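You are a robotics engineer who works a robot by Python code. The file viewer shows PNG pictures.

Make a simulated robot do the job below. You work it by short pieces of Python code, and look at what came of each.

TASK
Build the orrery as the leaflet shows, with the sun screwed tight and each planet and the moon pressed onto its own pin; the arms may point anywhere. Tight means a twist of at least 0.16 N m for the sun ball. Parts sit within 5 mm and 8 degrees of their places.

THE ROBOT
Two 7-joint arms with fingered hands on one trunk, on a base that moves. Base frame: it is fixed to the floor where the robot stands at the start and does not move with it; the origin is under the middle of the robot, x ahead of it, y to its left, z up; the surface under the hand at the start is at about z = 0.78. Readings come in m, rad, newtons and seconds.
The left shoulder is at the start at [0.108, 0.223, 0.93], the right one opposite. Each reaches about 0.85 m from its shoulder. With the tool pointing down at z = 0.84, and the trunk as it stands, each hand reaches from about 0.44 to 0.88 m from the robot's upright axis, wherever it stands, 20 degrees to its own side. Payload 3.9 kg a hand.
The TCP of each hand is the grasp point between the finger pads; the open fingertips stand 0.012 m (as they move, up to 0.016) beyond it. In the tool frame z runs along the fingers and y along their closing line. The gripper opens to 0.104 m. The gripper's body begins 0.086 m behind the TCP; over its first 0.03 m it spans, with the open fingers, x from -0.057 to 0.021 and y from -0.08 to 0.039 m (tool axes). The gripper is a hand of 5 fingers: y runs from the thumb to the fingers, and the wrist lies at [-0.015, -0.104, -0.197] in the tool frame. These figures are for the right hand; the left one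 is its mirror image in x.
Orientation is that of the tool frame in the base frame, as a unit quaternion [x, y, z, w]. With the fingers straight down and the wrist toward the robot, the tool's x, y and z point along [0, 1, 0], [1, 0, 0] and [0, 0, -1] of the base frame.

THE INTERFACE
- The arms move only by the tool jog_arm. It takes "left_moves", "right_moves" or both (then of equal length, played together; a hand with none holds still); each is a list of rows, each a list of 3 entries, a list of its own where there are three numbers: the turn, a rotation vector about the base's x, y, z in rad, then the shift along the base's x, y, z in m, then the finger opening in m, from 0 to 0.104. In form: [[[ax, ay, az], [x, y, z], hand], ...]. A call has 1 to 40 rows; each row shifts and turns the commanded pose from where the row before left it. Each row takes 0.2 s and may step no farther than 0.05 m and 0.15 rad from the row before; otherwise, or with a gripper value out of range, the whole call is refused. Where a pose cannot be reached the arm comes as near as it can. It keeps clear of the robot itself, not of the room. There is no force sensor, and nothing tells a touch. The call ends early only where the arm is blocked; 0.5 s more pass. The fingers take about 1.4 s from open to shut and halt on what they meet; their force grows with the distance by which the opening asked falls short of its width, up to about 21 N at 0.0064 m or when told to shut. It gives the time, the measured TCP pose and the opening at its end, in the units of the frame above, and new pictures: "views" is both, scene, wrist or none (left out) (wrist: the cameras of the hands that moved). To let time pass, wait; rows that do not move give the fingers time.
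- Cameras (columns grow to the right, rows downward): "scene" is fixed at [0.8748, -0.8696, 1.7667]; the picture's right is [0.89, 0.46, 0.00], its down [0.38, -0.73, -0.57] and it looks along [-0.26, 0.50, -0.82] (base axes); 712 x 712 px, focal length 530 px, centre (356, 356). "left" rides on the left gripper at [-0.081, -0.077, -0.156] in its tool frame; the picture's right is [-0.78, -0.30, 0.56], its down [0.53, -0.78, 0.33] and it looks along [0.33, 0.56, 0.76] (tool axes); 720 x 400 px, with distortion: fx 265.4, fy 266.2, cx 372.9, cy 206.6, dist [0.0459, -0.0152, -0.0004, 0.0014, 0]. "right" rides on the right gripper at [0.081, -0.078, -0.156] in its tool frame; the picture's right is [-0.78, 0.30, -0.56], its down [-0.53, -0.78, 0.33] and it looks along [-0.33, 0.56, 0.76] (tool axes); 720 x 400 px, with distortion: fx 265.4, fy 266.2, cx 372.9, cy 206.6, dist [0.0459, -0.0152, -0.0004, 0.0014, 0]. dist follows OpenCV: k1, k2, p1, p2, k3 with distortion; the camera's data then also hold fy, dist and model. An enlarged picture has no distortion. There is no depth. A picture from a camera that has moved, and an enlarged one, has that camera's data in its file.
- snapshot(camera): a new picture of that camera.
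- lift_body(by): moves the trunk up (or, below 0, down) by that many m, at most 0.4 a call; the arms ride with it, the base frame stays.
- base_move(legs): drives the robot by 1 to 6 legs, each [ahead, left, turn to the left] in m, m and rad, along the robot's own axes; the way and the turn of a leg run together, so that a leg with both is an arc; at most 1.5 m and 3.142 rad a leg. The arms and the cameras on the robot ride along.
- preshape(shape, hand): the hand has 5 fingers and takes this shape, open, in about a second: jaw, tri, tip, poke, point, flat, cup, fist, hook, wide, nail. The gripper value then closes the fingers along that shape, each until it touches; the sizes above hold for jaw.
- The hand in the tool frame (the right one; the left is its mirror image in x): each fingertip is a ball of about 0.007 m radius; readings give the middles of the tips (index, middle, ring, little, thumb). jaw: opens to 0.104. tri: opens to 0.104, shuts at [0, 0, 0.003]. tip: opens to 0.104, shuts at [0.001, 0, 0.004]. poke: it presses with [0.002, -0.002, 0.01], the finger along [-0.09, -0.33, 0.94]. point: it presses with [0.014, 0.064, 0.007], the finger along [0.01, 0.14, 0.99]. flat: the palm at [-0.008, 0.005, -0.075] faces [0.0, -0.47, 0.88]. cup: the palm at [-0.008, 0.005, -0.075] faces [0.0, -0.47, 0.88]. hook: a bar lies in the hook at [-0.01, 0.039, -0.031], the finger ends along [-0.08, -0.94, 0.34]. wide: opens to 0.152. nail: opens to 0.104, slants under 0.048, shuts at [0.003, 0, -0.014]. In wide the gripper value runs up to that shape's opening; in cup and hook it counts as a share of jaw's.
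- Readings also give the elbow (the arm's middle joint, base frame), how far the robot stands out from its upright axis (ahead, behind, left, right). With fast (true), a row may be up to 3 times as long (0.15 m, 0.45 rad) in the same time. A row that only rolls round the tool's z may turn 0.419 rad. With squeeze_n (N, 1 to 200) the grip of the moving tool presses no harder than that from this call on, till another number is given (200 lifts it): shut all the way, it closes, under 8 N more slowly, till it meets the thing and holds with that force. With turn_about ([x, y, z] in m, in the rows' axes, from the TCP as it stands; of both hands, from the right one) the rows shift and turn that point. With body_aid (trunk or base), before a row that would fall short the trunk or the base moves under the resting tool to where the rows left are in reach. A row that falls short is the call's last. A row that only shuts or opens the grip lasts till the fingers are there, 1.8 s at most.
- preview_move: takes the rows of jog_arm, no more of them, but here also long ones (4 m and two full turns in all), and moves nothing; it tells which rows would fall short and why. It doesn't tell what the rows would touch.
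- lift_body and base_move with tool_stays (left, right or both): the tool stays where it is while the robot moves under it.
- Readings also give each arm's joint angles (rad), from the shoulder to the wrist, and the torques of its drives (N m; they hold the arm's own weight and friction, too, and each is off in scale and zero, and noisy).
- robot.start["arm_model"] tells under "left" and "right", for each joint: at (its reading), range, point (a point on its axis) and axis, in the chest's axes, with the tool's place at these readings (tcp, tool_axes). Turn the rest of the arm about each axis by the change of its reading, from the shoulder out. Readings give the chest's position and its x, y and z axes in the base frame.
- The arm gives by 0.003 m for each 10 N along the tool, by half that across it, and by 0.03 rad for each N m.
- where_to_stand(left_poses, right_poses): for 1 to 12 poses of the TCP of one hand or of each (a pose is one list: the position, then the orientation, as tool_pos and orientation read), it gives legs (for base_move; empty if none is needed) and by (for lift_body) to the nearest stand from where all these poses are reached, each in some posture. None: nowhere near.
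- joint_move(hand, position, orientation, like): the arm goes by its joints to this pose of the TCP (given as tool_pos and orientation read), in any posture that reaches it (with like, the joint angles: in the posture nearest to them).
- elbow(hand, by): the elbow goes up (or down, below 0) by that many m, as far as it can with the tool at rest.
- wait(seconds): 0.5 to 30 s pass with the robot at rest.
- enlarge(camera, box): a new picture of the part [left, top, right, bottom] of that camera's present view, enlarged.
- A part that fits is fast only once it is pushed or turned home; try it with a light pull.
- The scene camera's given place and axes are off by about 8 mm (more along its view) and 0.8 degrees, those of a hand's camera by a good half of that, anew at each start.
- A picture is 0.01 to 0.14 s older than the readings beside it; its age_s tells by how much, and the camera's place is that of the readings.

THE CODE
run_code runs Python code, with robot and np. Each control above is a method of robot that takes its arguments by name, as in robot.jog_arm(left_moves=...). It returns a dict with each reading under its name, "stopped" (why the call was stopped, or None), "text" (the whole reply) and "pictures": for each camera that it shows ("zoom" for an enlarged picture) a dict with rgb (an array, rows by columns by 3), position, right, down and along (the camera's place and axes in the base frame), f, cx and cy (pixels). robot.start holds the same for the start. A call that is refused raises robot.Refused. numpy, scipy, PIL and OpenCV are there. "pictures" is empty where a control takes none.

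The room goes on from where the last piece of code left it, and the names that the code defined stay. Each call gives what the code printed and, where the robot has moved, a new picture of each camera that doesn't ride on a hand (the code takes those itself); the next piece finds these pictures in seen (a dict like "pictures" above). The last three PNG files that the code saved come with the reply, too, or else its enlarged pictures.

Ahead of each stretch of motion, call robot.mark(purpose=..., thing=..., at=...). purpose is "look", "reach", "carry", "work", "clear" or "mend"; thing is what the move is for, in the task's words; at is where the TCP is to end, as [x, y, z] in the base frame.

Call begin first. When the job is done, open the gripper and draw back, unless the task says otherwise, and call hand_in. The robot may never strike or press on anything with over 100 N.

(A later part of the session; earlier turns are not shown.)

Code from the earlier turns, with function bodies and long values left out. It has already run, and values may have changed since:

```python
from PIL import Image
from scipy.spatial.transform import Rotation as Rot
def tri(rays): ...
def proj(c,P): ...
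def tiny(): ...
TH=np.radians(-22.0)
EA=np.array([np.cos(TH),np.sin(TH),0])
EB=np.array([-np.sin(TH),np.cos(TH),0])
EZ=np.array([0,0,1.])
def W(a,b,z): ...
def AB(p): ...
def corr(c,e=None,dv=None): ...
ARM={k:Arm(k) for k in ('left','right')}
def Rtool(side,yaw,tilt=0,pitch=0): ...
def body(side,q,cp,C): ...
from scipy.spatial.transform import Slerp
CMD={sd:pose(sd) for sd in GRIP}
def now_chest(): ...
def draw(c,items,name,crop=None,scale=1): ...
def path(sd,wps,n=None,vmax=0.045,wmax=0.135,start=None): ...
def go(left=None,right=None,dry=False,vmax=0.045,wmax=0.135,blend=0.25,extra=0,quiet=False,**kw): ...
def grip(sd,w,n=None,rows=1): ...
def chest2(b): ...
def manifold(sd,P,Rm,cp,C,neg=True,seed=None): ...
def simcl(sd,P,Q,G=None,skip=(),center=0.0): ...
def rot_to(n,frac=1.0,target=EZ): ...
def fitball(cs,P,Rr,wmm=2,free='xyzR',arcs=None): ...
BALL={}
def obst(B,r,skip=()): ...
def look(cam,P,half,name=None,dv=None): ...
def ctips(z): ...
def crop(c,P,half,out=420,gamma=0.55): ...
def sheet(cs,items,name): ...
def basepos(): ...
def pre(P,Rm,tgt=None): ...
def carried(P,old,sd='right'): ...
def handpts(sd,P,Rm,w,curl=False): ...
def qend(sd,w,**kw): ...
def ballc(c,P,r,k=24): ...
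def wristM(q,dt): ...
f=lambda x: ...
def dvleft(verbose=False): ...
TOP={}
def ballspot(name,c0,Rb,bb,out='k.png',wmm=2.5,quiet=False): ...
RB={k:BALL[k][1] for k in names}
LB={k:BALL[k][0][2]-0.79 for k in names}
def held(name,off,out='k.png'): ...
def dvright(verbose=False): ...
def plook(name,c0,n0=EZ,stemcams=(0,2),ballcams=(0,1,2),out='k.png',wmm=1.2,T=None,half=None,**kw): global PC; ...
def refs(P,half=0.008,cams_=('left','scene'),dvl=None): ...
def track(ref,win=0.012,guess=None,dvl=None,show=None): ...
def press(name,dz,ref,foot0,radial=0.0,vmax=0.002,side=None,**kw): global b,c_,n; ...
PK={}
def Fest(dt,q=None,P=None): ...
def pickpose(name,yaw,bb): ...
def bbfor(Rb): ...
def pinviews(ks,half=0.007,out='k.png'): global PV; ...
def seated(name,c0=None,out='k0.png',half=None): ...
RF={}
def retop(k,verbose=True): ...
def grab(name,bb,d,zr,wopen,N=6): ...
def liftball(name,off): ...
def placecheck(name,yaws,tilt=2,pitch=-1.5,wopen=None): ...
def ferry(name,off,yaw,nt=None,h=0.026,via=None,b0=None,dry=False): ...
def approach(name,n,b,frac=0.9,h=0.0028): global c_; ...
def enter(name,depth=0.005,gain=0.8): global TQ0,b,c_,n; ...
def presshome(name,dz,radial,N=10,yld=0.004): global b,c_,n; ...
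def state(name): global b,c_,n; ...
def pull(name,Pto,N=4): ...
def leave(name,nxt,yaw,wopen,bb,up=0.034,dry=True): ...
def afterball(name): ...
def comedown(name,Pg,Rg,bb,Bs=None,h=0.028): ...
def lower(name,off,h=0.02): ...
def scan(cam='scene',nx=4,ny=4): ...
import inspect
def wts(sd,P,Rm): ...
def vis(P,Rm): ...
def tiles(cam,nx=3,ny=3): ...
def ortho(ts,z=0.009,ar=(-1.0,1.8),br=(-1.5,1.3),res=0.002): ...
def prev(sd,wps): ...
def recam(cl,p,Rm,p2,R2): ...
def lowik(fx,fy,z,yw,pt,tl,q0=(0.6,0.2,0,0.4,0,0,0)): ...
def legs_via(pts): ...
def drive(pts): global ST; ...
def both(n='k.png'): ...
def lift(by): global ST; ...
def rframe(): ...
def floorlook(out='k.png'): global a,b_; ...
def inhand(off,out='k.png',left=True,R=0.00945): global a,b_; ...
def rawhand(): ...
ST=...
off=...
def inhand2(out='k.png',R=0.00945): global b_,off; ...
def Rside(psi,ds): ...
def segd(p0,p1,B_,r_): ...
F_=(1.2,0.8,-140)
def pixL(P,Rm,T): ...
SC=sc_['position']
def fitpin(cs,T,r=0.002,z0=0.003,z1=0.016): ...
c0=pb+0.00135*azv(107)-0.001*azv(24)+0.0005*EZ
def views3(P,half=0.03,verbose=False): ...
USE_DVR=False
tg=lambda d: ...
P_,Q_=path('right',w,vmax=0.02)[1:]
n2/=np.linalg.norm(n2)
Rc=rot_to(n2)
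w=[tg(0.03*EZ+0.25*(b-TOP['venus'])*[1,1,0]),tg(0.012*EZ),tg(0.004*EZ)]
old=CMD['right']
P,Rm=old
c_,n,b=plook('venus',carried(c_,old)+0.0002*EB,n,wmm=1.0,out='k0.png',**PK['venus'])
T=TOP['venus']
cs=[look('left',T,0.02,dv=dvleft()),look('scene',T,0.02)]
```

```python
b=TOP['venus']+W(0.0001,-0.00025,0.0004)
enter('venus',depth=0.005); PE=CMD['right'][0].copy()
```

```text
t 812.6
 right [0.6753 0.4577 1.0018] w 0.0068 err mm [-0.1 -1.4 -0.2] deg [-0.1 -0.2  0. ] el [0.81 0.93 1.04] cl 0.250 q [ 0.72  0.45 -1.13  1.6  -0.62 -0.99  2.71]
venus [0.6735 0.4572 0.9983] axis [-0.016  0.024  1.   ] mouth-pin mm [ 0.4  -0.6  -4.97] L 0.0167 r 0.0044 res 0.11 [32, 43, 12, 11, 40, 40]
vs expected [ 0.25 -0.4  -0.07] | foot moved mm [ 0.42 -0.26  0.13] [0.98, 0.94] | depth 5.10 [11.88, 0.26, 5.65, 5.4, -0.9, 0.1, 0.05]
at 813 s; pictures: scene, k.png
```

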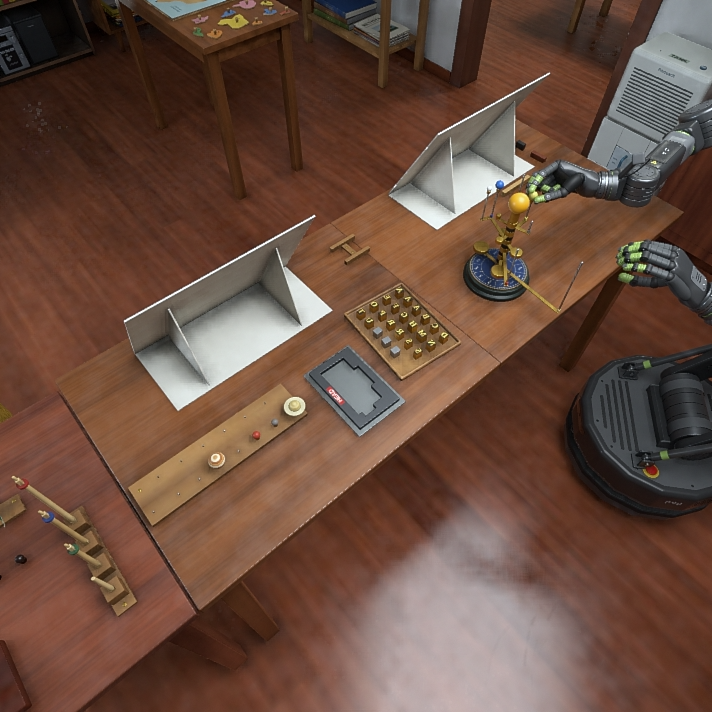

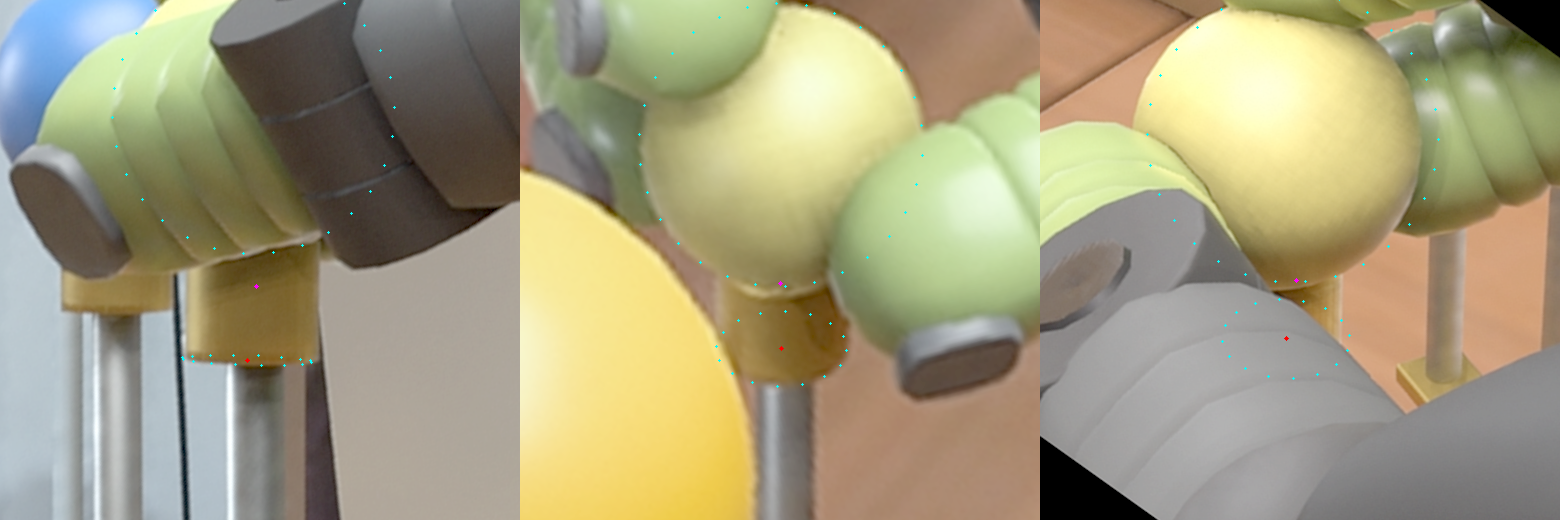

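```python
dF,dep=presshome('venus',0.009,0.0024,N=9); print(ST['right_fingertips'])
```

```text
t 813.7
 right [0.6753 0.4615 0.9954] w 0.0057 err mm [ 0.1 -0.   2.4] deg [-0.3 -0.  -0.1] el [0.82 0.93 1.02] cl 0.252 q [ 0.66  0.43 -1.07  1.58 -0.66 -0.95  2.69]
venus [0.6735 0.4602 0.9929] axis [-0.026  0.041  0.999] mouth-pin mm [  0.61   2.15 -10.35] L 0.0167 r 0.0044 res 0.11 [30, 43, 12, 10, 40, 40]
foot moved mm [ 1.01 -0.27 -2.72] [0.96, 0.88] | depth 7.63 | force [ 0.2  0.3 -3.5] | ball in cmd tool [0.1 1.4 1.6]
[[0.0085, 0.0069, 0.0043], [-0.009, 0.0096, 0.0039], [-0.0249, -0.0045, -0.0648], [-0.037, -0.0051, -0.0696], [-0.0001, -0.015, 0.0035]]
at 814 s; pictures: scene, k.png
```

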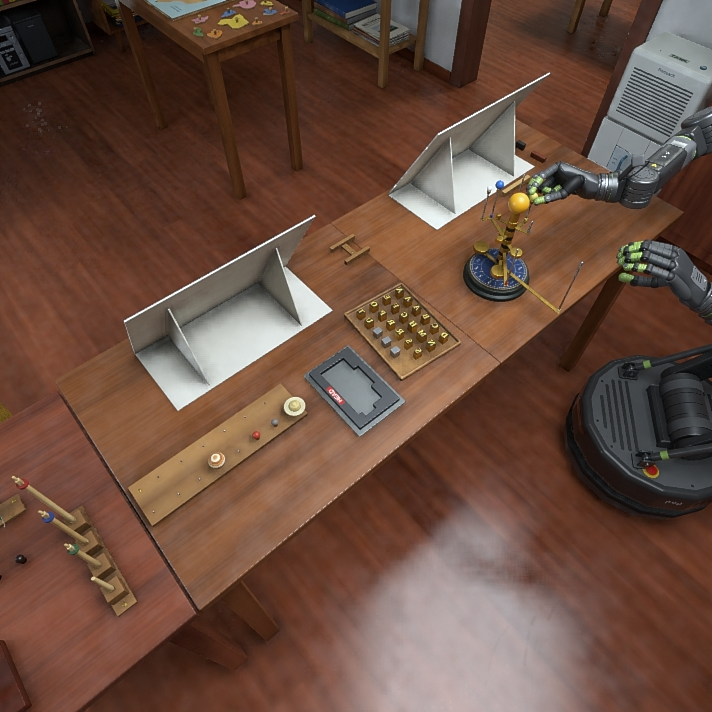

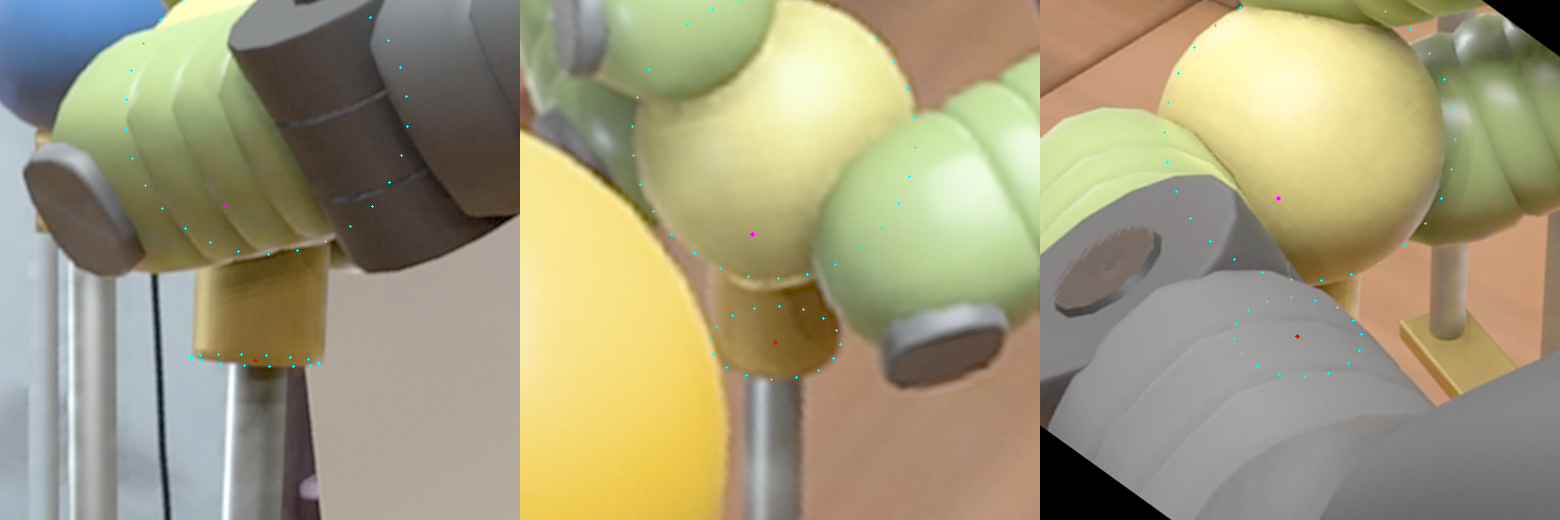

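```python
dF,dep=pull('venus',PE-0.0004*EZ,N=4)
```

```text
t 814.5
 right [0.6758 0.4564 1.    ] w 0.0051 err mm [ 0.4 -2.7 -1.6] deg [-0.1 -0.3  0. ] el [0.82 0.93 1.02] cl 0.251 q [ 0.67  0.43 -1.06  1.59 -0.64 -0.96  2.66]
venus [0.6746 0.4565 0.9971] axis [-0.01  -0.012  1.   ] mouth-pin mm [ 1.44 -0.72 -6.18] L 0.0167 r 0.0044 res 0.12 [32, 43, 12, 9, 40, 40]
foot moved mm [ 1.36 -0.07  1.41] [0.95, 0.93] | depth 7.60 | force [0.7 3.3 2.9] | ball in cmd tool [-3.4 -0.8  4. ]
at 814 s; pictures: scene, k.png
```

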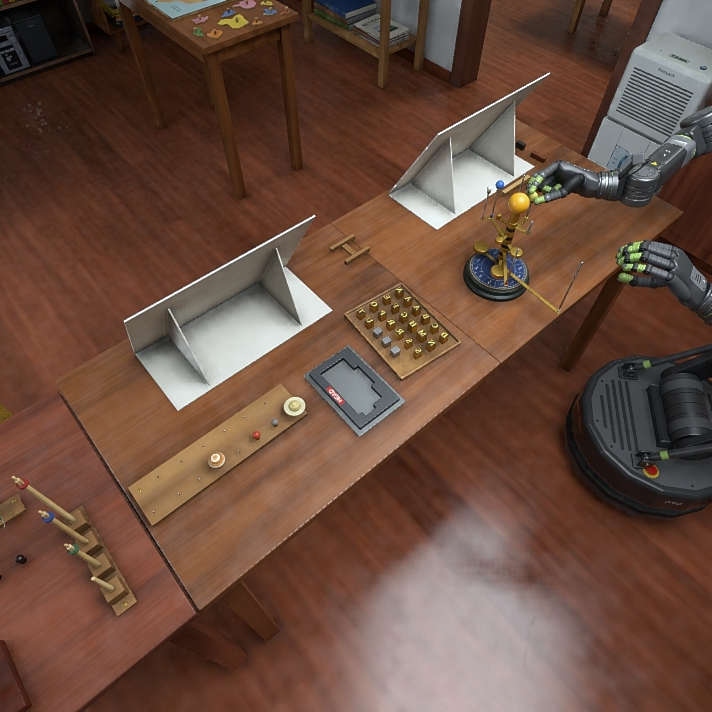

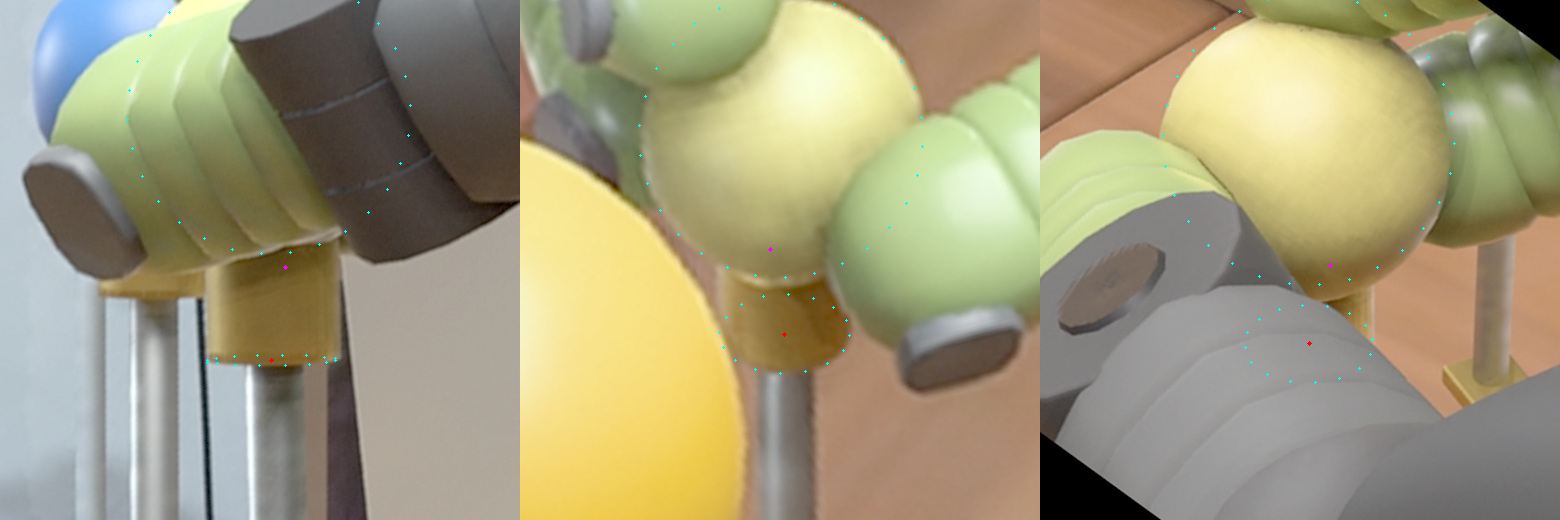

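```python
BALL['venusF']=(TOP['venus']+W(0.0012,0,0)+(LB['venus']-0.0076)*EZ,0.0095)
CL=look('left',TOP['venus'],0.03)['position']; print('left cam',AB(CL))
def losclear(c,Pt,B_,r_): return segd(Pt+0.006*(c-Pt)/np.linalg.norm(c-Pt),c,B_,r_)
def bbfar(Rb): return np.array([-0.0008,0.0005,0.003])
def placecheck2(name,yaws,tilts=(2,),pitch=-1.5,bs=F_):
    cp,C=chest2(bs); wopen=2*RB[name]+0.005
    for y in yaws:
        for tl in tilts:
            R_=Rtool('right',y,tl,pitch); Pf=TOP[name]+(LB[name]-0.0075-0.003)*EZ-R_@bbfar(RB[name]); Pa=Pf+0.012*EZ
            m=[x for x in manifold('right',Pf,R_,cp,C,True,np.array([0.8,0.6,-1.2,1.7,0,-1.5,0.5])) if x[2]>0.12]
            H_,h_=handpts('right',Pa,R_,2*RB[name]-0.006,True); Mo=TOP[name]+0.002*EZ
            print(name,y,tl,'closed %.3f %s'%obst(*handpts('right',Pf,R_,2*RB[name]-0.008,True),('p'+name,)),'open %.3f %s'%obst(*handpts('right',Pf,R_,wopen,True),('p'+name,)),'los L %.1f S %.1f'%(losclear(CL,Mo,H_,h_)*1000,losclear(SC,Mo,H_,h_)*1000),('sw %.0f..%.0f'%(m[0][0],m[-1][0]),min(m,key=lambda x:abs(x[0]+10))[3].round(1)) if m else None)
placecheck2('mercury',[-110,-95,-80,-65,-50],(0,-15,-25))
placecheck2('mercury',[80,100,120,140],(0,10))
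for k in ('saturn','jupiter','mars'): placecheck2(k,[-200,-170,-150,-130,-110])
tiny()
```

```text
left cam [1.0761 0.527  1.0164]
mercury -110 0 closed -0.012 BsunF open -0.012 BsunF los L 7.7 S -4.2 ('sw -95..51', array([ 1.3,  0.3, -1.4,  1.1,  1.1, -1. ,  0.4]))
mercury -110 -15 closed -0.001 BsunF open -0.001 BsunF los L 7.5 S -4.7 ('sw -87..55', array([ 1.3,  0.2, -1.4,  1.2,  0.8, -1.1,  0.5]))
mercury -110 -25 closed 0.004 BsunF open 0.003 BsunF los L 7.4 S -4.3 ('sw -80..57', array([ 1.3,  0.1, -1.4,  1.2,  0.6, -1.2,  0.5]))
mercury -95 0 closed -0.010 BsunF open -0.010 BsunF los L 9.0 S -3.7 ('sw -99..51', array([ 1.4,  0.3, -1.4,  1. ,  1.4, -0.9, -0. ]))
mercury -95 -15 closed 0.001 BsunF open 0.001 BsunF los L 8.8 S -4.8 ('sw -92..53', array([ 1.3,  0.3, -1.4,  1.2,  0.9, -1. ,  0.2]))
mercury -95 -25 closed 0.007 BsunF open 0.008 BsunF los L 8.7 S -5.2 ('sw -85..54', array([ 1.3,  0.2, -1.4,  1.3,  0.7, -1. ,  0.3]))
mercury -80 0 closed -0.010 BsunF open -0.010 BsunF los L 10.1 S -0.5 ('sw -104..42', array([ 1.4,  0.2, -1.4,  0.9,  1.7, -0.9, -0.5]))
mercury -80 -15 closed 0.002 BsunF open 0.002 BsunF los L 8.9 S -1.4 ('sw -95..51', array([ 1.3,  0.3, -1.4,  1.2,  1.2, -0.9, -0.3]))
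mercury -80 -25 closed 0.010 BsunF open 0.010 BsunF los L 8.0 S -2.1 ('sw -92..50', array([ 1.3,  0.3, -1.4,  1.3,  0.9, -0.9, -0.1]))
mercury -65 0 closed -0.006 BsunF open -0.006 BsunF los L 8.9 S 2.6 ('sw -113..34', array([ 1.4,  0.1, -1.4,  0.6,  1.9, -1.1, -1. ]))
mercury -65 -15 closed 0.004 BsunF open 0.004 BsunF los L 7.3 S 1.7 ('sw -101..46', array([ 1.3,  0.3, -1.4,  1. ,  1.5, -0.9, -0.7]))
mercury -65 -25 closed 0.011 BsunF open 0.011 BsunF los L 6.5 S 0.9 ('sw -97..51', array([ 1.3,  0.3, -1.4,  1.2,  1.3, -0.8, -0.6]))
mercury -50 0 closed -0.000 BsunF open -0.000 BsunF los L 7.3 S 0.2 None
mercury -50 -15 closed 0.007 BsunF open 0.007 BsunF los L 5.5 S 1.0 ('sw -107..35', array([ 1.4,  0.2, -1.4,  0.8,  1.8, -1. , -1.2]))
mercury -50 -25 closed 0.013 BsunF open 0.013 BsunF los L 4.7 S 1.5 ('sw -100..39', array([ 1.3,  0.3, -1.4,  1.1,  1.6, -0.8, -1.1]))
mercury 80 0 closed 0.005 BsunF open 0.006 BsunF los L 6.3 S 1.3 None
mercury 80 10 closed 0.010 BsunF open 0.010 BsunF los L 4.9 S 1.3 None
mercury 100 0 closed 0.008 BsunF open 0.011 BsunF los L 8.4 S -2.6 None
mercury 100 10 closed 0.010 BsunF open 0.013 BsunF los L 7.2 S -2.6 None
mercury 120 0 closed 0.002 BsunF open 0.003 BsunF los L 10.5 S -5.1 None
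mercury 120 10 closed 0.004 BsunF open 0.005 BsunF los L 9.5 S -5.0 None
mercury 140 0 closed -0.007 BsunF open -0.007 BsunF los L 9.0 S -2.2 None
mercury 140 10 closed -0.002 BsunF open -0.003 BsunF los L 9.1 S -2.2 None
saturn -200 2 closed 0.104 pmars open 0.101 pmars los L 16.8 S 8.3 None
saturn -170 2 closed 0.099 pmars open 0.095 pmars los L 12.6 S 14.1 ('sw -41..41', array([ 1.3, -0.2, -1.4,  1.1,  0.6, -1.7,  1.7]))
saturn -150 2 closed 0.099 pmars open 0.096 pmars los L 10.7 S 9.5 ('sw -58..59', array([ 1.3, -0.1, -1.4,  1.3,  0.6, -1.6,  1.5]))
saturn -130 2 closed 0.098 pmars open 0.094 pmars los L 11.0 S 4.0 ('sw -70..65', array([ 1.3,  0.1, -1.4,  1.4,  0.7, -1.3,  1.2]))
saturn -110 2 closed 0.096 pmars open 0.096 pmars los L 13.3 S -1.4 ('sw -76..61', array([ 1.3,  0.1, -1.4,  1.4,  0.8, -1.1,  0.8]))
jupiter -200 2 closed 0.053 BvenusF open 0.048 BvenusF los L 15.0 S 8.6 ('sw -97..52', array([ 1.4,  0.2, -1.4,  1. ,  0.7, -1.7,  1.8]))
jupiter -170 2 closed 0.057 BearthF open 0.057 BearthF los L 13.5 S 16.4 ('sw -104..49', array([ 1.3,  0.4, -1.4,  1.3,  0.7, -1.4,  1.4]))
jupiter -150 2 closed 0.050 BearthF open 0.049 BearthF los L 15.4 S 16.3 ('sw -109..46', array([ 1.3,  0.5, -1.4,  1.3,  0.8, -1.2,  1.1]))
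jupiter -130 2 closed 0.045 BearthF open 0.041 BearthF los L 18.4 S 11.0 ('sw -115..44', array([ 1.3,  0.6, -1.4,  1.3,  1. , -1. ,  0.6]))
jupiter -110 2 closed 0.044 BearthF open 0.038 BearthF los L 21.2 S 5.1 ('sw -124..44', array([ 1.3,  0.6, -1.4,  1.2,  1.4, -0.9,  0.1]))
mars -200 2 closed 0.049 BsunF open 0.049 BsunF los L 10.0 S 1.9 None
mars -170 2 closed 0.042 BsunF open 0.042 BsunF los L 7.0 S 7.1 None
mars -150 2 closed 0.042 BsunF open 0.042 BsunF los L 5.7 S 5.0 None
mars -130 2 closed 0.044 BsunF open 0.044 BsunF los L 5.9 S 0.8 ('sw -55..53', array([ 1.4, -0.2, -1.4,  0.6,  0.9, -1. ,  0.8]))
mars -110 2 closed 0.049 BsunF open 0.049 BsunF los L 7.5 S -3.8 ('sw -67..54', array([ 1.4, -0.1, -1.4,  0.6,  1.2, -0.9,  0.2]))
at 814 s; pictures: t.png
```

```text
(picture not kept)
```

```python
P,Rm=CMD['right']; Pout=P-0.045*Rm[:,2]+0.012*EZ
robot.mark(purpose='clear',thing='Venus',at=Pout.tolist())
go(right=[(P-0.001*EZ,Rm,0.028)],blend=0,extra=3)
print(ST['right_fingertips'])
P=CMD['right'][0]
w=[(P-0.025*Rm[:,2],Rm,0.03),(Pout,Rm,0.03)]
if ST['right_width']>0.022:
    go(right=w,vmax=0.015,blend=0)
    c_,n,b=plook('venus',BALL['venusF'][0],EZ,wmm=1.5,**PK['venus']); F,sc,e=track(RF['venus']); print('foot',AB(F-RF['venus'][0])*1000,sc)
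```

```text
t 816.4
 right [0.6753 0.4567 1.    ] w 0.0287 err mm [-0.1 -2.4 -0.6] deg [-0.2 -0.3 -0.1] el [0.82 0.93 1.02] cl 0.249 q [ 0.67  0.43 -1.06  1.59 -0.65 -0.96  2.66]
[[0.0088, 0.021, 0.0042], [-0.0083, 0.0213, 0.0022], [-0.0247, -0.0068, -0.0557], [-0.0361, -0.0083, -0.0622], [-0.0003, -0.0223, 0.0028]]
t 817.8
 right [0.6853 0.4982 1.0256] w 0.0301 err mm [-1.4 -2.4 -1.3] deg [-0.1 -0.3 -0.1] el [0.81 0.97 1.03] cl 0.259 q [ 0.64  0.55 -1.04  1.8  -0.58 -1.04  2.6 ]
venus [0.6737 0.4574 0.9958] axis [-0.009  0.006  1.   ] mouth-pin mm [ 0.48 -0.11 -7.44] L 0.0167 r 0.0044 res 0.09 [89, 90, 12, 12, 40, 40]
foot [ 0.603 -0.079  0.125] [0.98, 0.96]
at 818 s; pictures: scene, k.png
```

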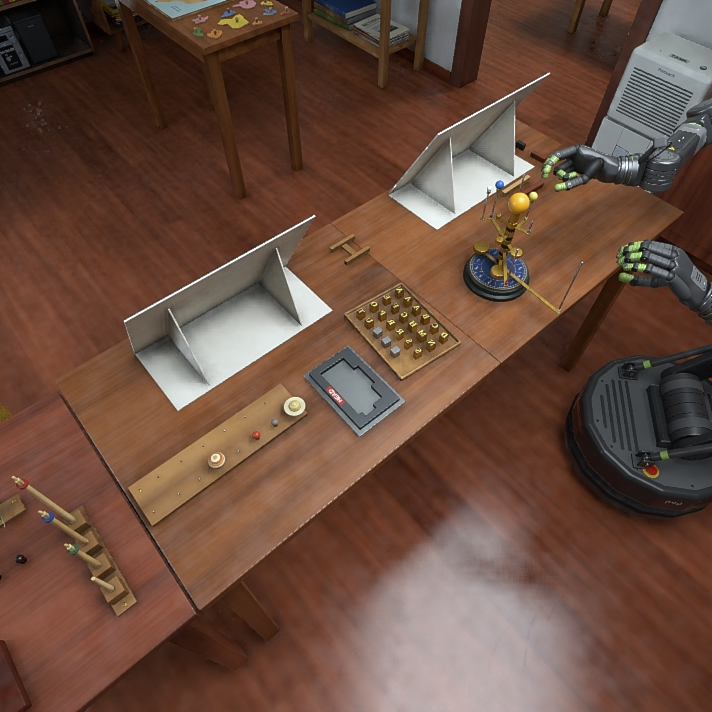

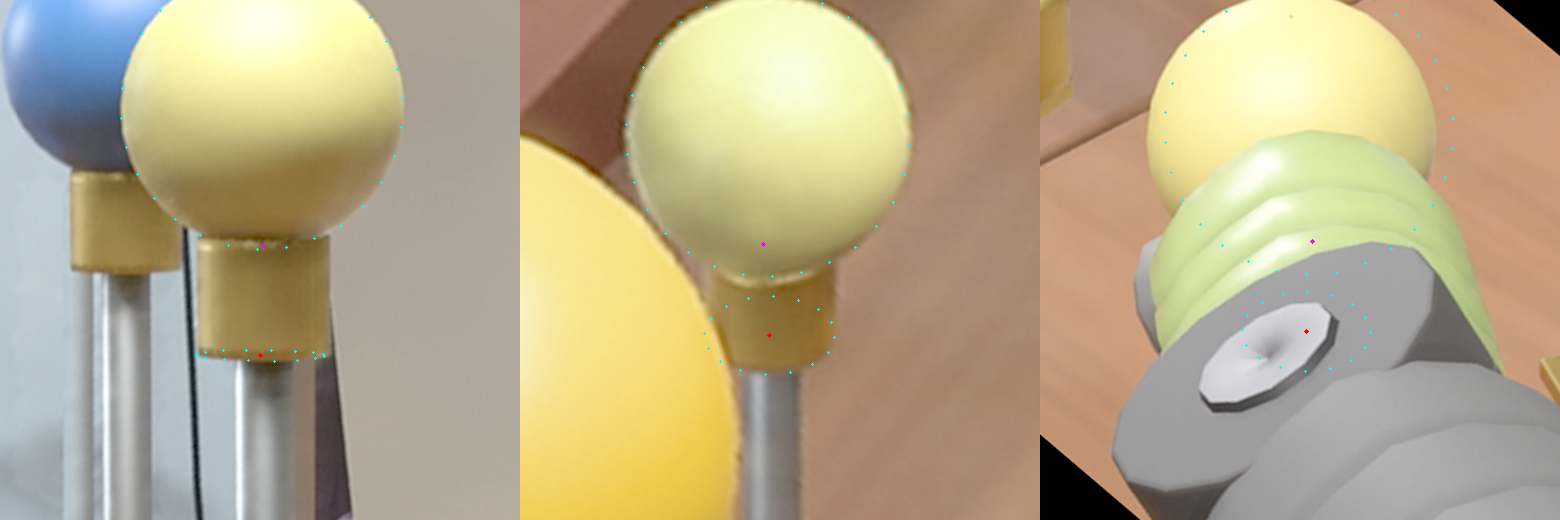

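```python
BALL['venusF']=(c_.copy(),0.0095); TOP['venus']=TOP['venus']+W(0.0005,0,0)
K_=(1.24,-0.33,-175); G_=(1.30,0.40,-175)
def drive_sim(pts,qs=None,wd=0.03,n=7,b0=None,skip=()):
    qs=qs or {sd:np.array(ST[sd+'_joint angles']) for sd in CMD}; b0=b0 or (*basepos()[:2],np.degrees(ST['robot x, y, heading'][2]-TH)); worst={}
    for b1 in pts:
        b0=np.array(b0,float); b1=np.array(b1,float); b1[2]=b0[2]+(b1[2]-b0[2]+180)%360-180
        for s in np.linspace(0,1,n*3):
            cp,C=chest2(b0+(b1-b0)*s)
            for sd,q in qs.items():
                B_,r_,el=body(sd,q,cp,C); t,Rm,_,_=ARM[sd].fk(q); t=C@t+cp; H_,h_=handpts(sd,t,C@Rm,wd,False)
                for nm,(X,r) in (('hand',(H_,h_)),('arm',(B_,r_))):
                    d,k=obst(X,r,skip)
                    if d<worst.get((sd,nm),(9,))[0]: worst[(sd,nm)]=(round(d,3),k,AB(t).round(2).tolist())
                worst[(sd,'maxa')]=max(worst.get((sd,'maxa'),(0,)),(round(float((B_@EA+r_).max()),3),))
        b0=b1
    for k,v in worst.items(): print('  ',k,v)
bbM=np.array([-0.0008,0.0005,0.0028])
for yw in (-180,-170,-160,-150):
    Rg=Rtool('right',yw,-25,-1.5); Pg=BALL['mercury'][0]-Rg@bbM; H_,h_=handpts('right',Pg,Rg,0.024,True)
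    cp,C=chest2(K_); m=[x for x in manifold('right',Pg,Rg,cp,C,True,np.array([0.8,0.6,-1.2,1.7,0,-1.5,0.5])) if x[2]>0.12]
    print(yw,'%.3f %s'%obst(H_,h_,('mercury',)),'low %.4f'%(H_[:,2]-h_).min(),('sw %.0f..%.0f'%(m[0][0],m[-1][0]),min(m,key=lambda x:abs(x[0]+10))[3].round(1)) if m else None)
placecheck2('mercury',[-70,-60,-50],(-20,-25),bs=G_)
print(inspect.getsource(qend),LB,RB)
tiny()
```

```text
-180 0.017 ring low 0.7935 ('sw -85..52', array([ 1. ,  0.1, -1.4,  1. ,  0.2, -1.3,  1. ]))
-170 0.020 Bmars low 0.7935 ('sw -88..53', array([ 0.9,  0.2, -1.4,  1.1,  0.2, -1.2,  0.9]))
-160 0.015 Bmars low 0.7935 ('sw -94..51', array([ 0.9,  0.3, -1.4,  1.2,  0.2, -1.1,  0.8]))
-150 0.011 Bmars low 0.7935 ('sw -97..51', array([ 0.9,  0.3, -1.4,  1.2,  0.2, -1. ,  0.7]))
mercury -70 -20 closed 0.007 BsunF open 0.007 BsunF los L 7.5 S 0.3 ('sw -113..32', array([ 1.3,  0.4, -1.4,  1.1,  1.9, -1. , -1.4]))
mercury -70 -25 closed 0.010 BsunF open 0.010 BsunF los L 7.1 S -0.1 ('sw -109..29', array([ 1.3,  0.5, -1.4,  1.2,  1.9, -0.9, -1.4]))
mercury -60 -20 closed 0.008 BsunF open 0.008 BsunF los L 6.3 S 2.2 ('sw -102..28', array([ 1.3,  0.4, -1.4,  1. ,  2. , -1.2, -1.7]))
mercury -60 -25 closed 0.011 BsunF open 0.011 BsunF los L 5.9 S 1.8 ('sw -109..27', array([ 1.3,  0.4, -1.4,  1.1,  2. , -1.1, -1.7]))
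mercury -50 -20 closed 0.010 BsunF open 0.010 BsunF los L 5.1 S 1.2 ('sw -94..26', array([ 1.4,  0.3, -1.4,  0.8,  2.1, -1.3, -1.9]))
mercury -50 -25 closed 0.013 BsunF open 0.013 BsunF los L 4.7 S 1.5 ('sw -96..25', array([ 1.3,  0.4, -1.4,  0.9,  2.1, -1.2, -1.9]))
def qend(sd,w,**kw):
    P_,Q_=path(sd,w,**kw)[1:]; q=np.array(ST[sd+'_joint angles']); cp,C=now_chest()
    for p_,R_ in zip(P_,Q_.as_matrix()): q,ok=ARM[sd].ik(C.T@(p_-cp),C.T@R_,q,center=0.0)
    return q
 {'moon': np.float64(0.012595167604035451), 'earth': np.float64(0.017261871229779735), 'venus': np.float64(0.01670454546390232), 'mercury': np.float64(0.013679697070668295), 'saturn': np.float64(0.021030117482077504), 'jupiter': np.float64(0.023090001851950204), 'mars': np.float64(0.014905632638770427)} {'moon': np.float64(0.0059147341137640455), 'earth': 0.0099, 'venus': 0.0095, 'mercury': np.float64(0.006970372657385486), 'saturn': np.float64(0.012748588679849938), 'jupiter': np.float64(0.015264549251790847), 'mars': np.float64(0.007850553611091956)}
at 818 s; pictures: t.png
```

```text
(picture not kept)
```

```python
Rg=Rtool('right',-168,-25,-1.5); Pg=BALL['mercury'][0]-Rg@bbM
robot.mark(purpose='reach',thing='Mercury',at=Pg.tolist())
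Pup=Pg.copy(); Pup[2]=1.09; Pp,Rp=pre(Pup,Rg,K_); P,Rm=CMD['right']; sl=Slerp([0,1],Rot.from_matrix([Rm,Rp]))
w=[(P+0.04*EZ+0.008*EB,sl(0.25).as_matrix(),0.028),(Pp,Rp,0.025)]
print(AB(Pp)); P_,Q_=path('right',w)[1:]; s=simcl('right',P_,Q_,[0.03]*len(P_)); print(s); t=prev('right',w).split('\n')[0]; print(t)
if t.startswith('every') and float(s.split()[5])>0.02:
    go(right=w,blend=0)
    PTS=[(1.24,0.35,-150),K_]; drive_sim(PTS)
tiny()
```

```text
[0.6862 0.5043 1.09  ]
ok True armcl 0.295 hand 0.045 BvenusF@0 margin 0.40 end q [ 1.51  0.34 -1.44  1.5   0.72 -1.61  0.82] sw -7
every row is in reach
t 821.0
 right [0.6847 0.502  1.0891] w 0.0257 err mm [-1.5 -2.2 -0.9] deg [-0.1 -0.  -0.1] el [0.75 0.83 1.24] cl 0.283 q [ 1.49  0.34 -1.42  1.51  0.7  -1.62  0.82]
   ('left', 'hand') (0.078, 'psaturn', [0.94, 0.38, 1.03])
   ('left', 'arm') (0.135, 'psaturn', [0.94, 0.36, 1.03])
   ('left', 'maxa') (1.488,)
   ('right', 'hand') (0.045, 'BsunF', [0.69, 0.41, 1.09])
   ('right', 'arm') (0.107, 'BsunF', [0.69, 0.39, 1.09])
   ('right', 'maxa') (1.271,)
at 821 s; pictures: scene, t.png
```

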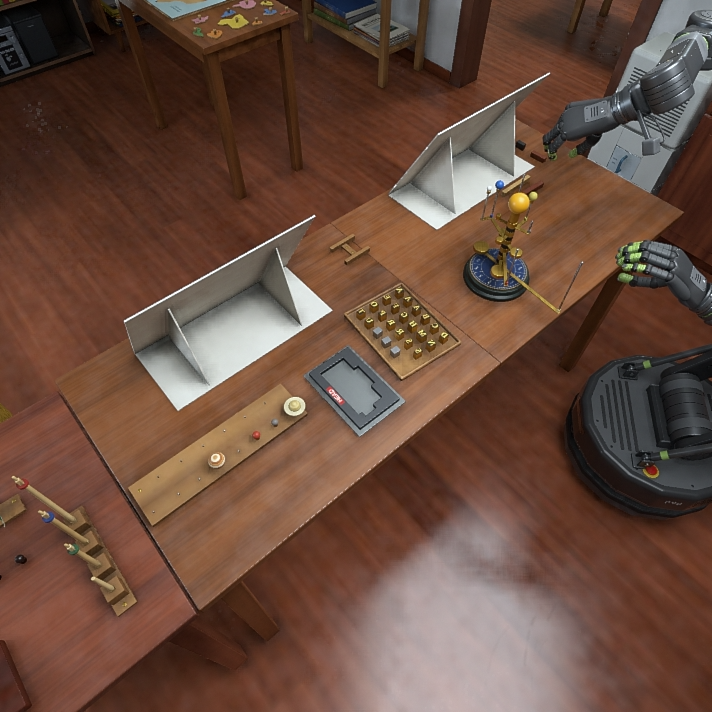

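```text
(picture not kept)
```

```python
drive(PTS); print([(sd,AB(CMD[sd][0]).round(3)) for sd in CMD])
Pa=Pg+0.028*EZ; w=[(Pa+0.06*EZ,Rg,0.025),(Pa,Rg,0.025)]
P_,Q_=path('right',w)[1:]; s=simcl('right',P_,Q_,[0.025]*len(P_),('mercury',)); print(s); t=prev('right',w+[(Pg,Rg,0.025)]).split('\n')[0]; print(t)
def armgap(w,sd='right'):
    od='left'; cp,C=now_chest(); Bo,ro,_=body(od,np.array(ST[od+'_joint angles']),cp,C); H_,h_=handpts(od,*CMD[od],0.045); Bo=np.vstack([Bo,H_]); ro=np.concatenate([ro,h_])
    q=np.array(ST[sd+'_joint angles']); P_,Q_=path(sd,w)[1:]; d=9
    for p_,R_ in zip(P_,Q_.as_matrix()):
        q,ok=ARM[sd].ik(C.T@(p_-cp),C.T@R_,q); B_,r_,_=body(sd,q,cp,C); H_,h_=handpts(sd,p_,R_,0.03,True); B_=np.vstack([B_,H_]); r_=np.concatenate([r_,h_])
        d=min(d,(np.linalg.norm(B_[:,None]-Bo[None],axis=2)-r_[:,None]-ro[None]).min())
    return d
g=armgap(w); print('gap to left arm',g)
if t.startswith('every') and float(s.split()[5])>0.015 and g>0.03:
    go(right=w,blend=0); pr,d,zr=ballspot('mercury',BALL['mercury'][0],RB['mercury'],bbM,wmm=3.5)
```

```text
[[0.224, 0.388, -0.176], [0.206, 0.654, -0.436]] t 827.8 None base [ 1.2589 -0.3449] h 185.0
[('left', array([ 0.803, -0.539,  1.031])), ('right', array([ 0.665, -0.294,  1.09 ]))]
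ok True armcl 0.273 hand 0.026 ring@6 margin 0.43 end q [ 1.12  0.27 -1.61  1.16  0.39 -1.18  0.99] sw 2
every row is in reach
gap to left arm 0.09916184113323237
t 830.2
 right [ 0.6551 -0.271   0.8336] w 0.0257 err mm [ 3.7  1.5 -0.3] deg [-0.1 -0.2 -0.2] el [ 0.93 -0.08  1.11] cl 0.212 q [ 1.1   0.28 -1.59  1.17  0.37 -1.2   0.99]
mercury [ 0.65   -0.2708  0.8041] res 0.03 off tool mm [13.9  0.6 24.8] tips-centre [30.3 37.2 35.7] tips dz [23.7 31.  27.7]
at 830 s; pictures: scene, k.png
```

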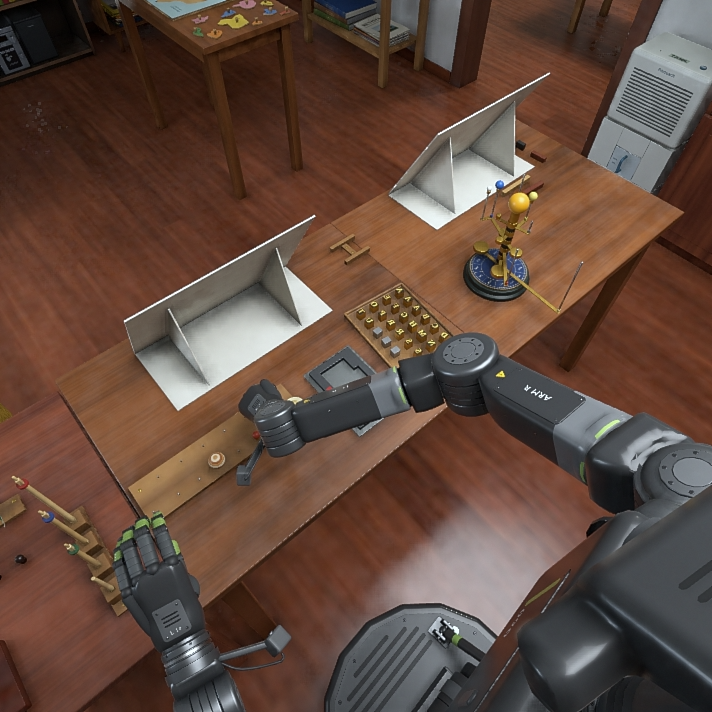

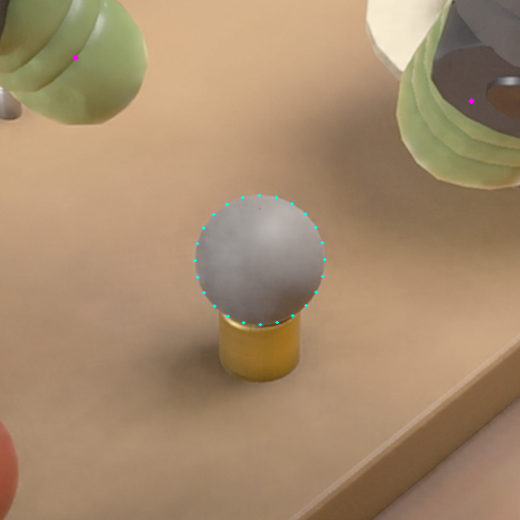

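```python
def spot2(name,c0,bb,out='k.png',wmm=2.0):
    pr,d,zr=ballspot(name,c0,RB[name],bb,out,wmm=wmm)
    p3,_,e3=fitball([zr],pr,RB[name],wmm=0.7,free='xyz',arcs=[(0,360)]); T_,R_=zr['tool']
    tt=np.array(ST['right_fingertips'])[[0,1,4]]; nrm=np.cross(tt[1]-tt[0],tt[2]-tt[0]); nrm/=np.linalg.norm(nrm); nrm*=np.sign(nrm[2])
    for nm,p in (('prior',pr),('size',p3)):
        o_=R_.T@(p-T_); print('  ',nm,'in tool',(o_*1000).round(1),'beyond the tips %.1f'%((o_-tt[0])@nrm*1000))
    print('   tips',(tt*1000).round(1).tolist(),'w',ST['right_width'],'cmd-picture pose mm',(AB(CMD['right'][0]-T_)*1000).round(1))
    return pr,p3,zr
p3,_,e3=fitball([zr],pr,RB['mercury'],wmm=0.7,free='xyz',arcs=[(0,360)]); print(AB(p3),AB(pr),AB(zr['tool'][0]-CMD['right'][0]))
Pn=CMD['right'][0]+d*[0.85,0.85,1]+0.3*(zr['tool'][0][2]-CMD['right'][0][2])*EZ
go(right=[(Pn+0.009*EZ,Rg,0.024),(Pn,Rg,0.024)],vmax=0.012,blend=0)
pr,p3,zr=spot2('mercury',BALL['mercury'][0],bbM)
```

```text
[ 0.6501 -0.2709  0.8042] [ 0.65   -0.2708  0.8041] [0.0003 0.0023 0.0008]
t 831.4
 right [ 0.6521 -0.2734  0.8058] w 0.0239 err mm [1.3 1.  0.1] deg [-0.1 -0.2 -0.2] el [ 0.94 -0.09  1.1 ] cl 0.223 q [ 1.08  0.24 -1.62  1.08  0.35 -1.13  1.02]
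mercury [ 0.6509 -0.2707  0.8033] res 0.03 off tool mm [ 1.1 -0.4  0. ] tips-centre [20.  20.8 20.5] tips dz [-4.2  3.8  0.5]
   prior in tool [0.3 0.1 2.8] beyond the tips -0.1
   size in tool [0.3 0.2 2.9] beyond the tips -0.1
   tips [[9.3, 18.0, 3.7], [-8.8, 18.8, 3.4], [-0.7, -20.3, 2.3]] w 0.0239 cmd-picture pose mm [-0.5 -2.9 -0.3]
at 831 s; pictures: scene, k.png
```

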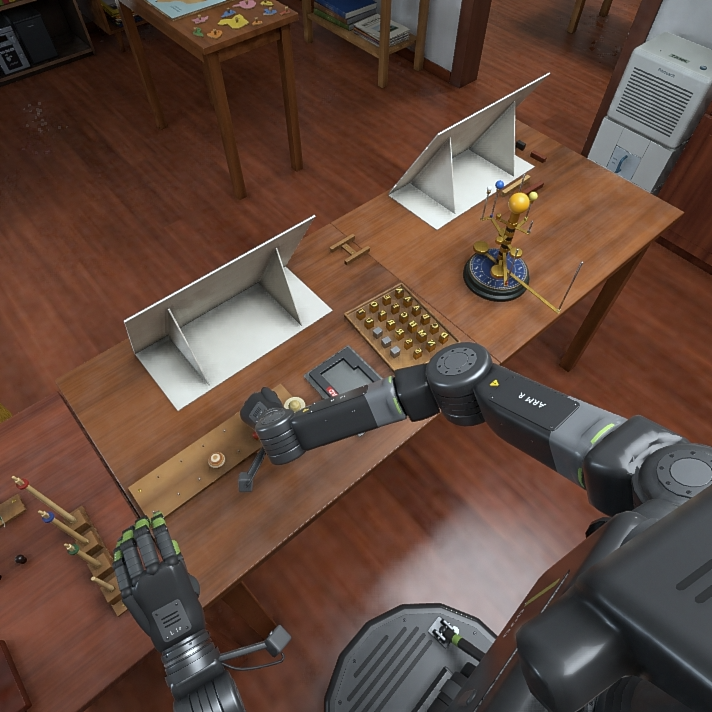

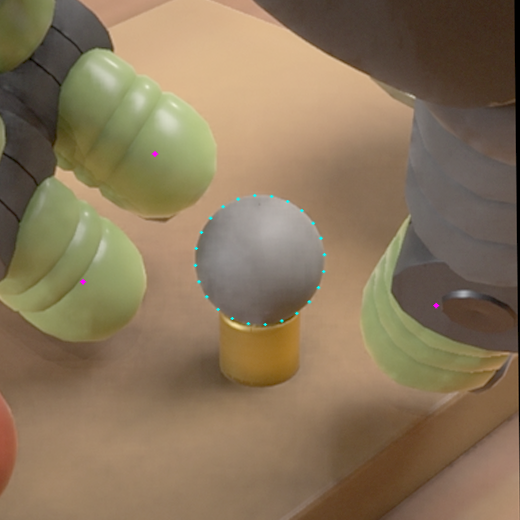

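```python
go(right=[(CMD['right'][0]+Rg@[0.0007,0.0004,0.0008],Rg,0.018)],blend=0)
grip('right',0.0,4)
pr,p3,zr=spot2('mercury',BALL['mercury'][0],bbM)
```

```text
t 832.0
 right [ 0.6521 -0.2742  0.8066] w 0.0199 err mm [1.7 0.6 1.9] deg [-0.  -0.1 -0.2] el [ 0.94 -0.09  1.1 ] cl 0.223 q [ 1.08  0.23 -1.62  1.08  0.35 -1.13  1.02]
t 833.2
 right [ 0.6526 -0.2743  0.8068] w 0.0057 err mm [2.2 0.5 2.1] deg [-0.  -0.1 -0.2] el [ 0.94 -0.09  1.1 ] cl 0.224 q [ 1.08  0.23 -1.62  1.08  0.35 -1.13  1.02]
mercury [ 0.6507 -0.2712  0.8029] res 0.08 off tool mm [-0.3  0.6  1.4] tips-centre [12.6 12.2 12.1] tips dz [-3.   3.3  1.3]
   prior in tool [-1.1  1.1  4.2] beyond the tips 1.1
   size in tool [ 1. -1.  0.] beyond the tips -2.7
   tips [[8.8, 8.8, 3.1], [-9.2, 10.2, 4.6], [0.2, -10.7, 1.9]] w 0.0057 cmd-picture pose mm [-2.  -1.1 -1.5]
at 833 s; pictures: scene, k.png
```

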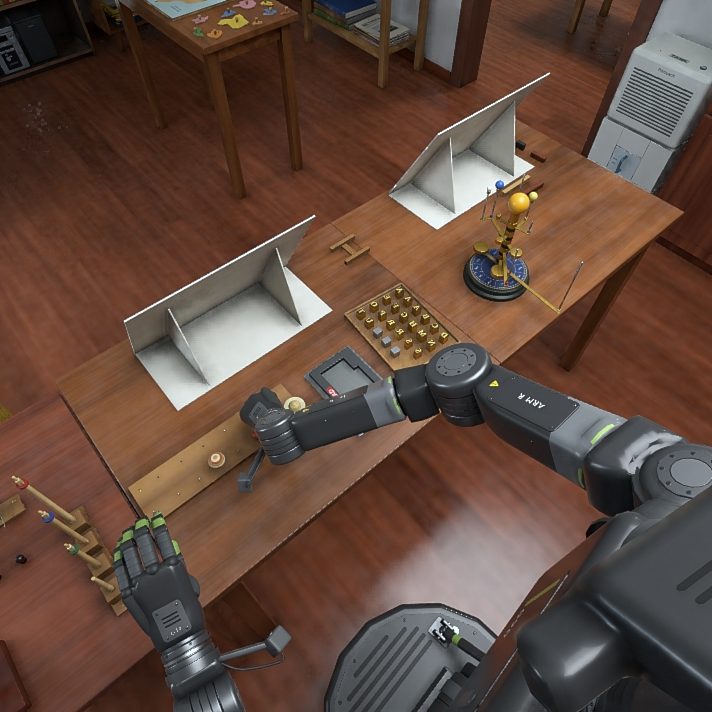

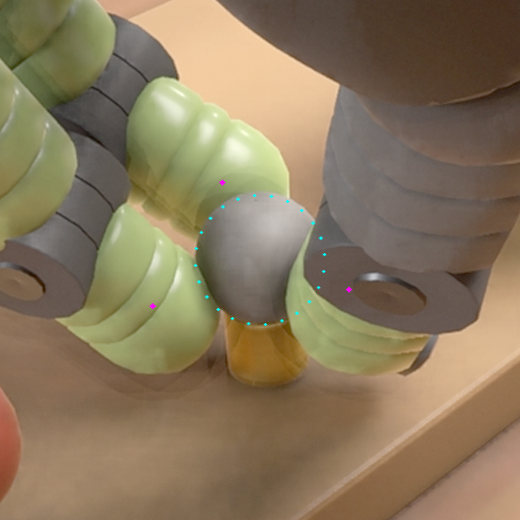

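```python
zl=corr(dict(robot.snapshot(camera='left')['pictures']['left'],cam='left')); z0=corr(dict(robot.snapshot(camera='right')['pictures']['right'],cam='right'))
print('left px',proj(zl,BALL['mercury'][0]),'right px',[proj(z0,BALL[k][0]).round() for k in ('mercury','mars','jupiter','saturn')])
Image.fromarray(np.hstack([zl['rgb'],z0['rgb']])).save('l.png')
def camfix(names):
    rs=[]
    for k in names:
        z=look('right',BALL[k][0],0.03); p,_,e=fitball([z],BALL[k][0],RB[k],wmm=2.5,free='xy',arcs=[(0,360)]); v=p-z['position']; v/=np.linalg.norm(v); rs.append((BALL[k][0],v))
        p3,_,_=fitball([z],p,RB[k],wmm=0.7,free='xyz',arcs=[(0,360)]); print('  ',k,'res %.2f'%e,'by size: camera off',(AB(BALL[k][0]-p3)*1000).round(1))
    Q,e=tri(rs); print('camera true - read mm',(AB(Q-z['position'])*1000).round(1),np.round(np.array(e)*1000,2)); return Q-z['position']
dc=camfix(['mars','jupiter'])
T_,R_=zr['tool']; v=pr-zr['position']; v/=np.linalg.norm(v); o_=zr['position']+dc; p=o_+v*((BALL['mercury'][0]-o_)@v); print('ball in tool',(R_.T@(p-T_-dc)*1000).round(1),'vs peg',(AB(p-BALL['mercury'][0])*1000).round(1))
```

```text
left px [750.0432 324.5114] right px [array([374., 256.]), array([348., 207.]), array([276.,  49.]), array([406., 300.])]
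   mars res 0.09 by size: camera off [-3.3  2.5 -1.9]
   jupiter res 0.10 by size: camera off [-4.6  1.5 -2.8]
camera true - read mm [-1.5  1.5 -0.5] [0.1 0.1]
ball in tool [-0.2  0.3  2.5] vs peg [-0.2 -0.3 -0.1]
at 833 s; pictures: l.png
```

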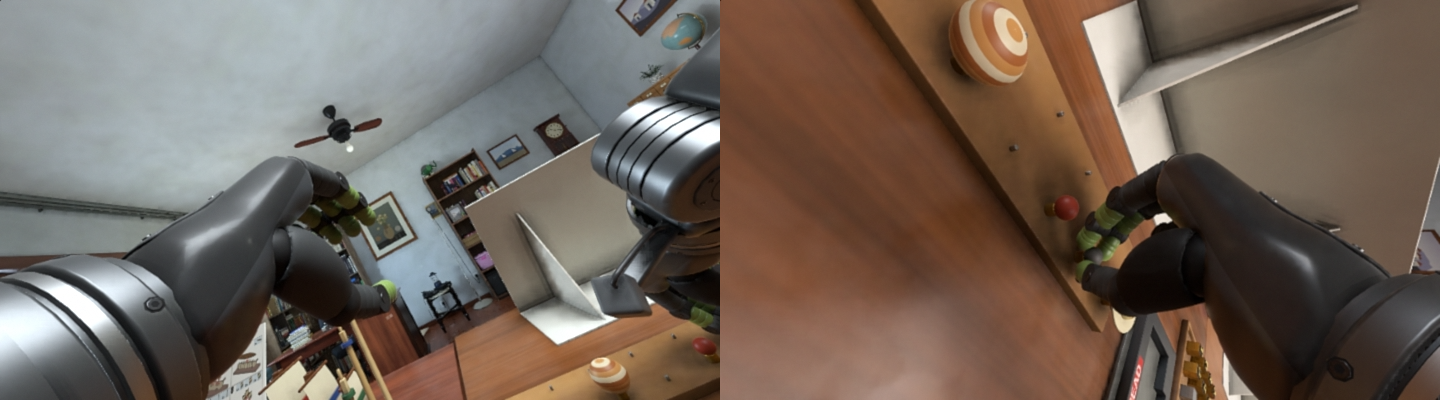

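```python
def hold2(name,out='k.png'):
    """the held ball: its ray in the tool frame, cut with the plane z = ZH"""
    global off
    R=RB[name]; z_=look('right',CMD['right'][0],0.03); pe=z_['tool'][0]+z_['tool'][1]@off; z=look('right',pe,0.028); T_,R_=z['tool']
    p,_,e=fitball([z],pe,R,wmm=1.5,free='xy',arcs=[(0,360)]); o_=R_.T@(z['position']-T_); v=R_.T@(p-z['position']); o2=o_+v*(off[2]-o_[2])/v[2]
    tt=np.array(ST['right_fingertips'])[[0,1,4]]
    print('t %.1f'%ST['clock'],name,'in tool mm',(o2*1000).round(1),'moved',((o2-off)*1000).round(1),'res %.2f'%e,'dist',(np.linalg.norm(tt-o2,axis=1)*1000).round(1),'w',ST['right_width'],(tt*1000).round(1).tolist())
    off=o2; p=T_+R_@off; sheet([crop(z,p,max(0.024,2*R),460)],[ballc(z,p,R,24),*ctips(z)[[0,1,4]]],out); return p,z
off=np.array([-0.0002,0.0003,0.0025]); hold2('mercury','k0.png')
robot.mark(purpose='carry',thing='Mercury',at=(TOP['mercury']+0.015*EZ).tolist())
P,Rg=CMD['right']; MB=BALL.pop('mercury')
go(right=[(P+0.007*EZ,Rg,0.0),(P+0.02*EZ,Rg,0.0)],vmax=0.007,blend=0)
p,z=hold2('mercury')
```

```text
t 833.2 mercury in tool mm [-0.6  0.4  2.5] moved [-0.4  0.1  0. ] res 0.04 dist [12.6 13.3 11.1] w 0.0057 [[8.8, 8.8, 3.1], [-9.2, 10.2, 4.6], [0.2, -10.7, 1.9]]
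t 834.4
 right [ 0.6517 -0.2746  0.8262] w 0.0058 err mm [1.3 0.3 1.5] deg [-0.  -0.1 -0.2] el [ 0.93 -0.08  1.11] cl 0.213 q [ 1.1   0.26 -1.6   1.14  0.37 -1.18  1.  ]
t 834.4 mercury in tool mm [ 0.  -0.   2.5] moved [ 0.6 -0.4  0. ] res 0.10 dist [12.5 12.7 12.1] w 0.0058 [[8.8, 8.8, 3.1], [-8.0, 9.7, 3.9], [-0.2, -12.1, 2.9]]
at 834 s; pictures: scene, k0.png, k.png
```

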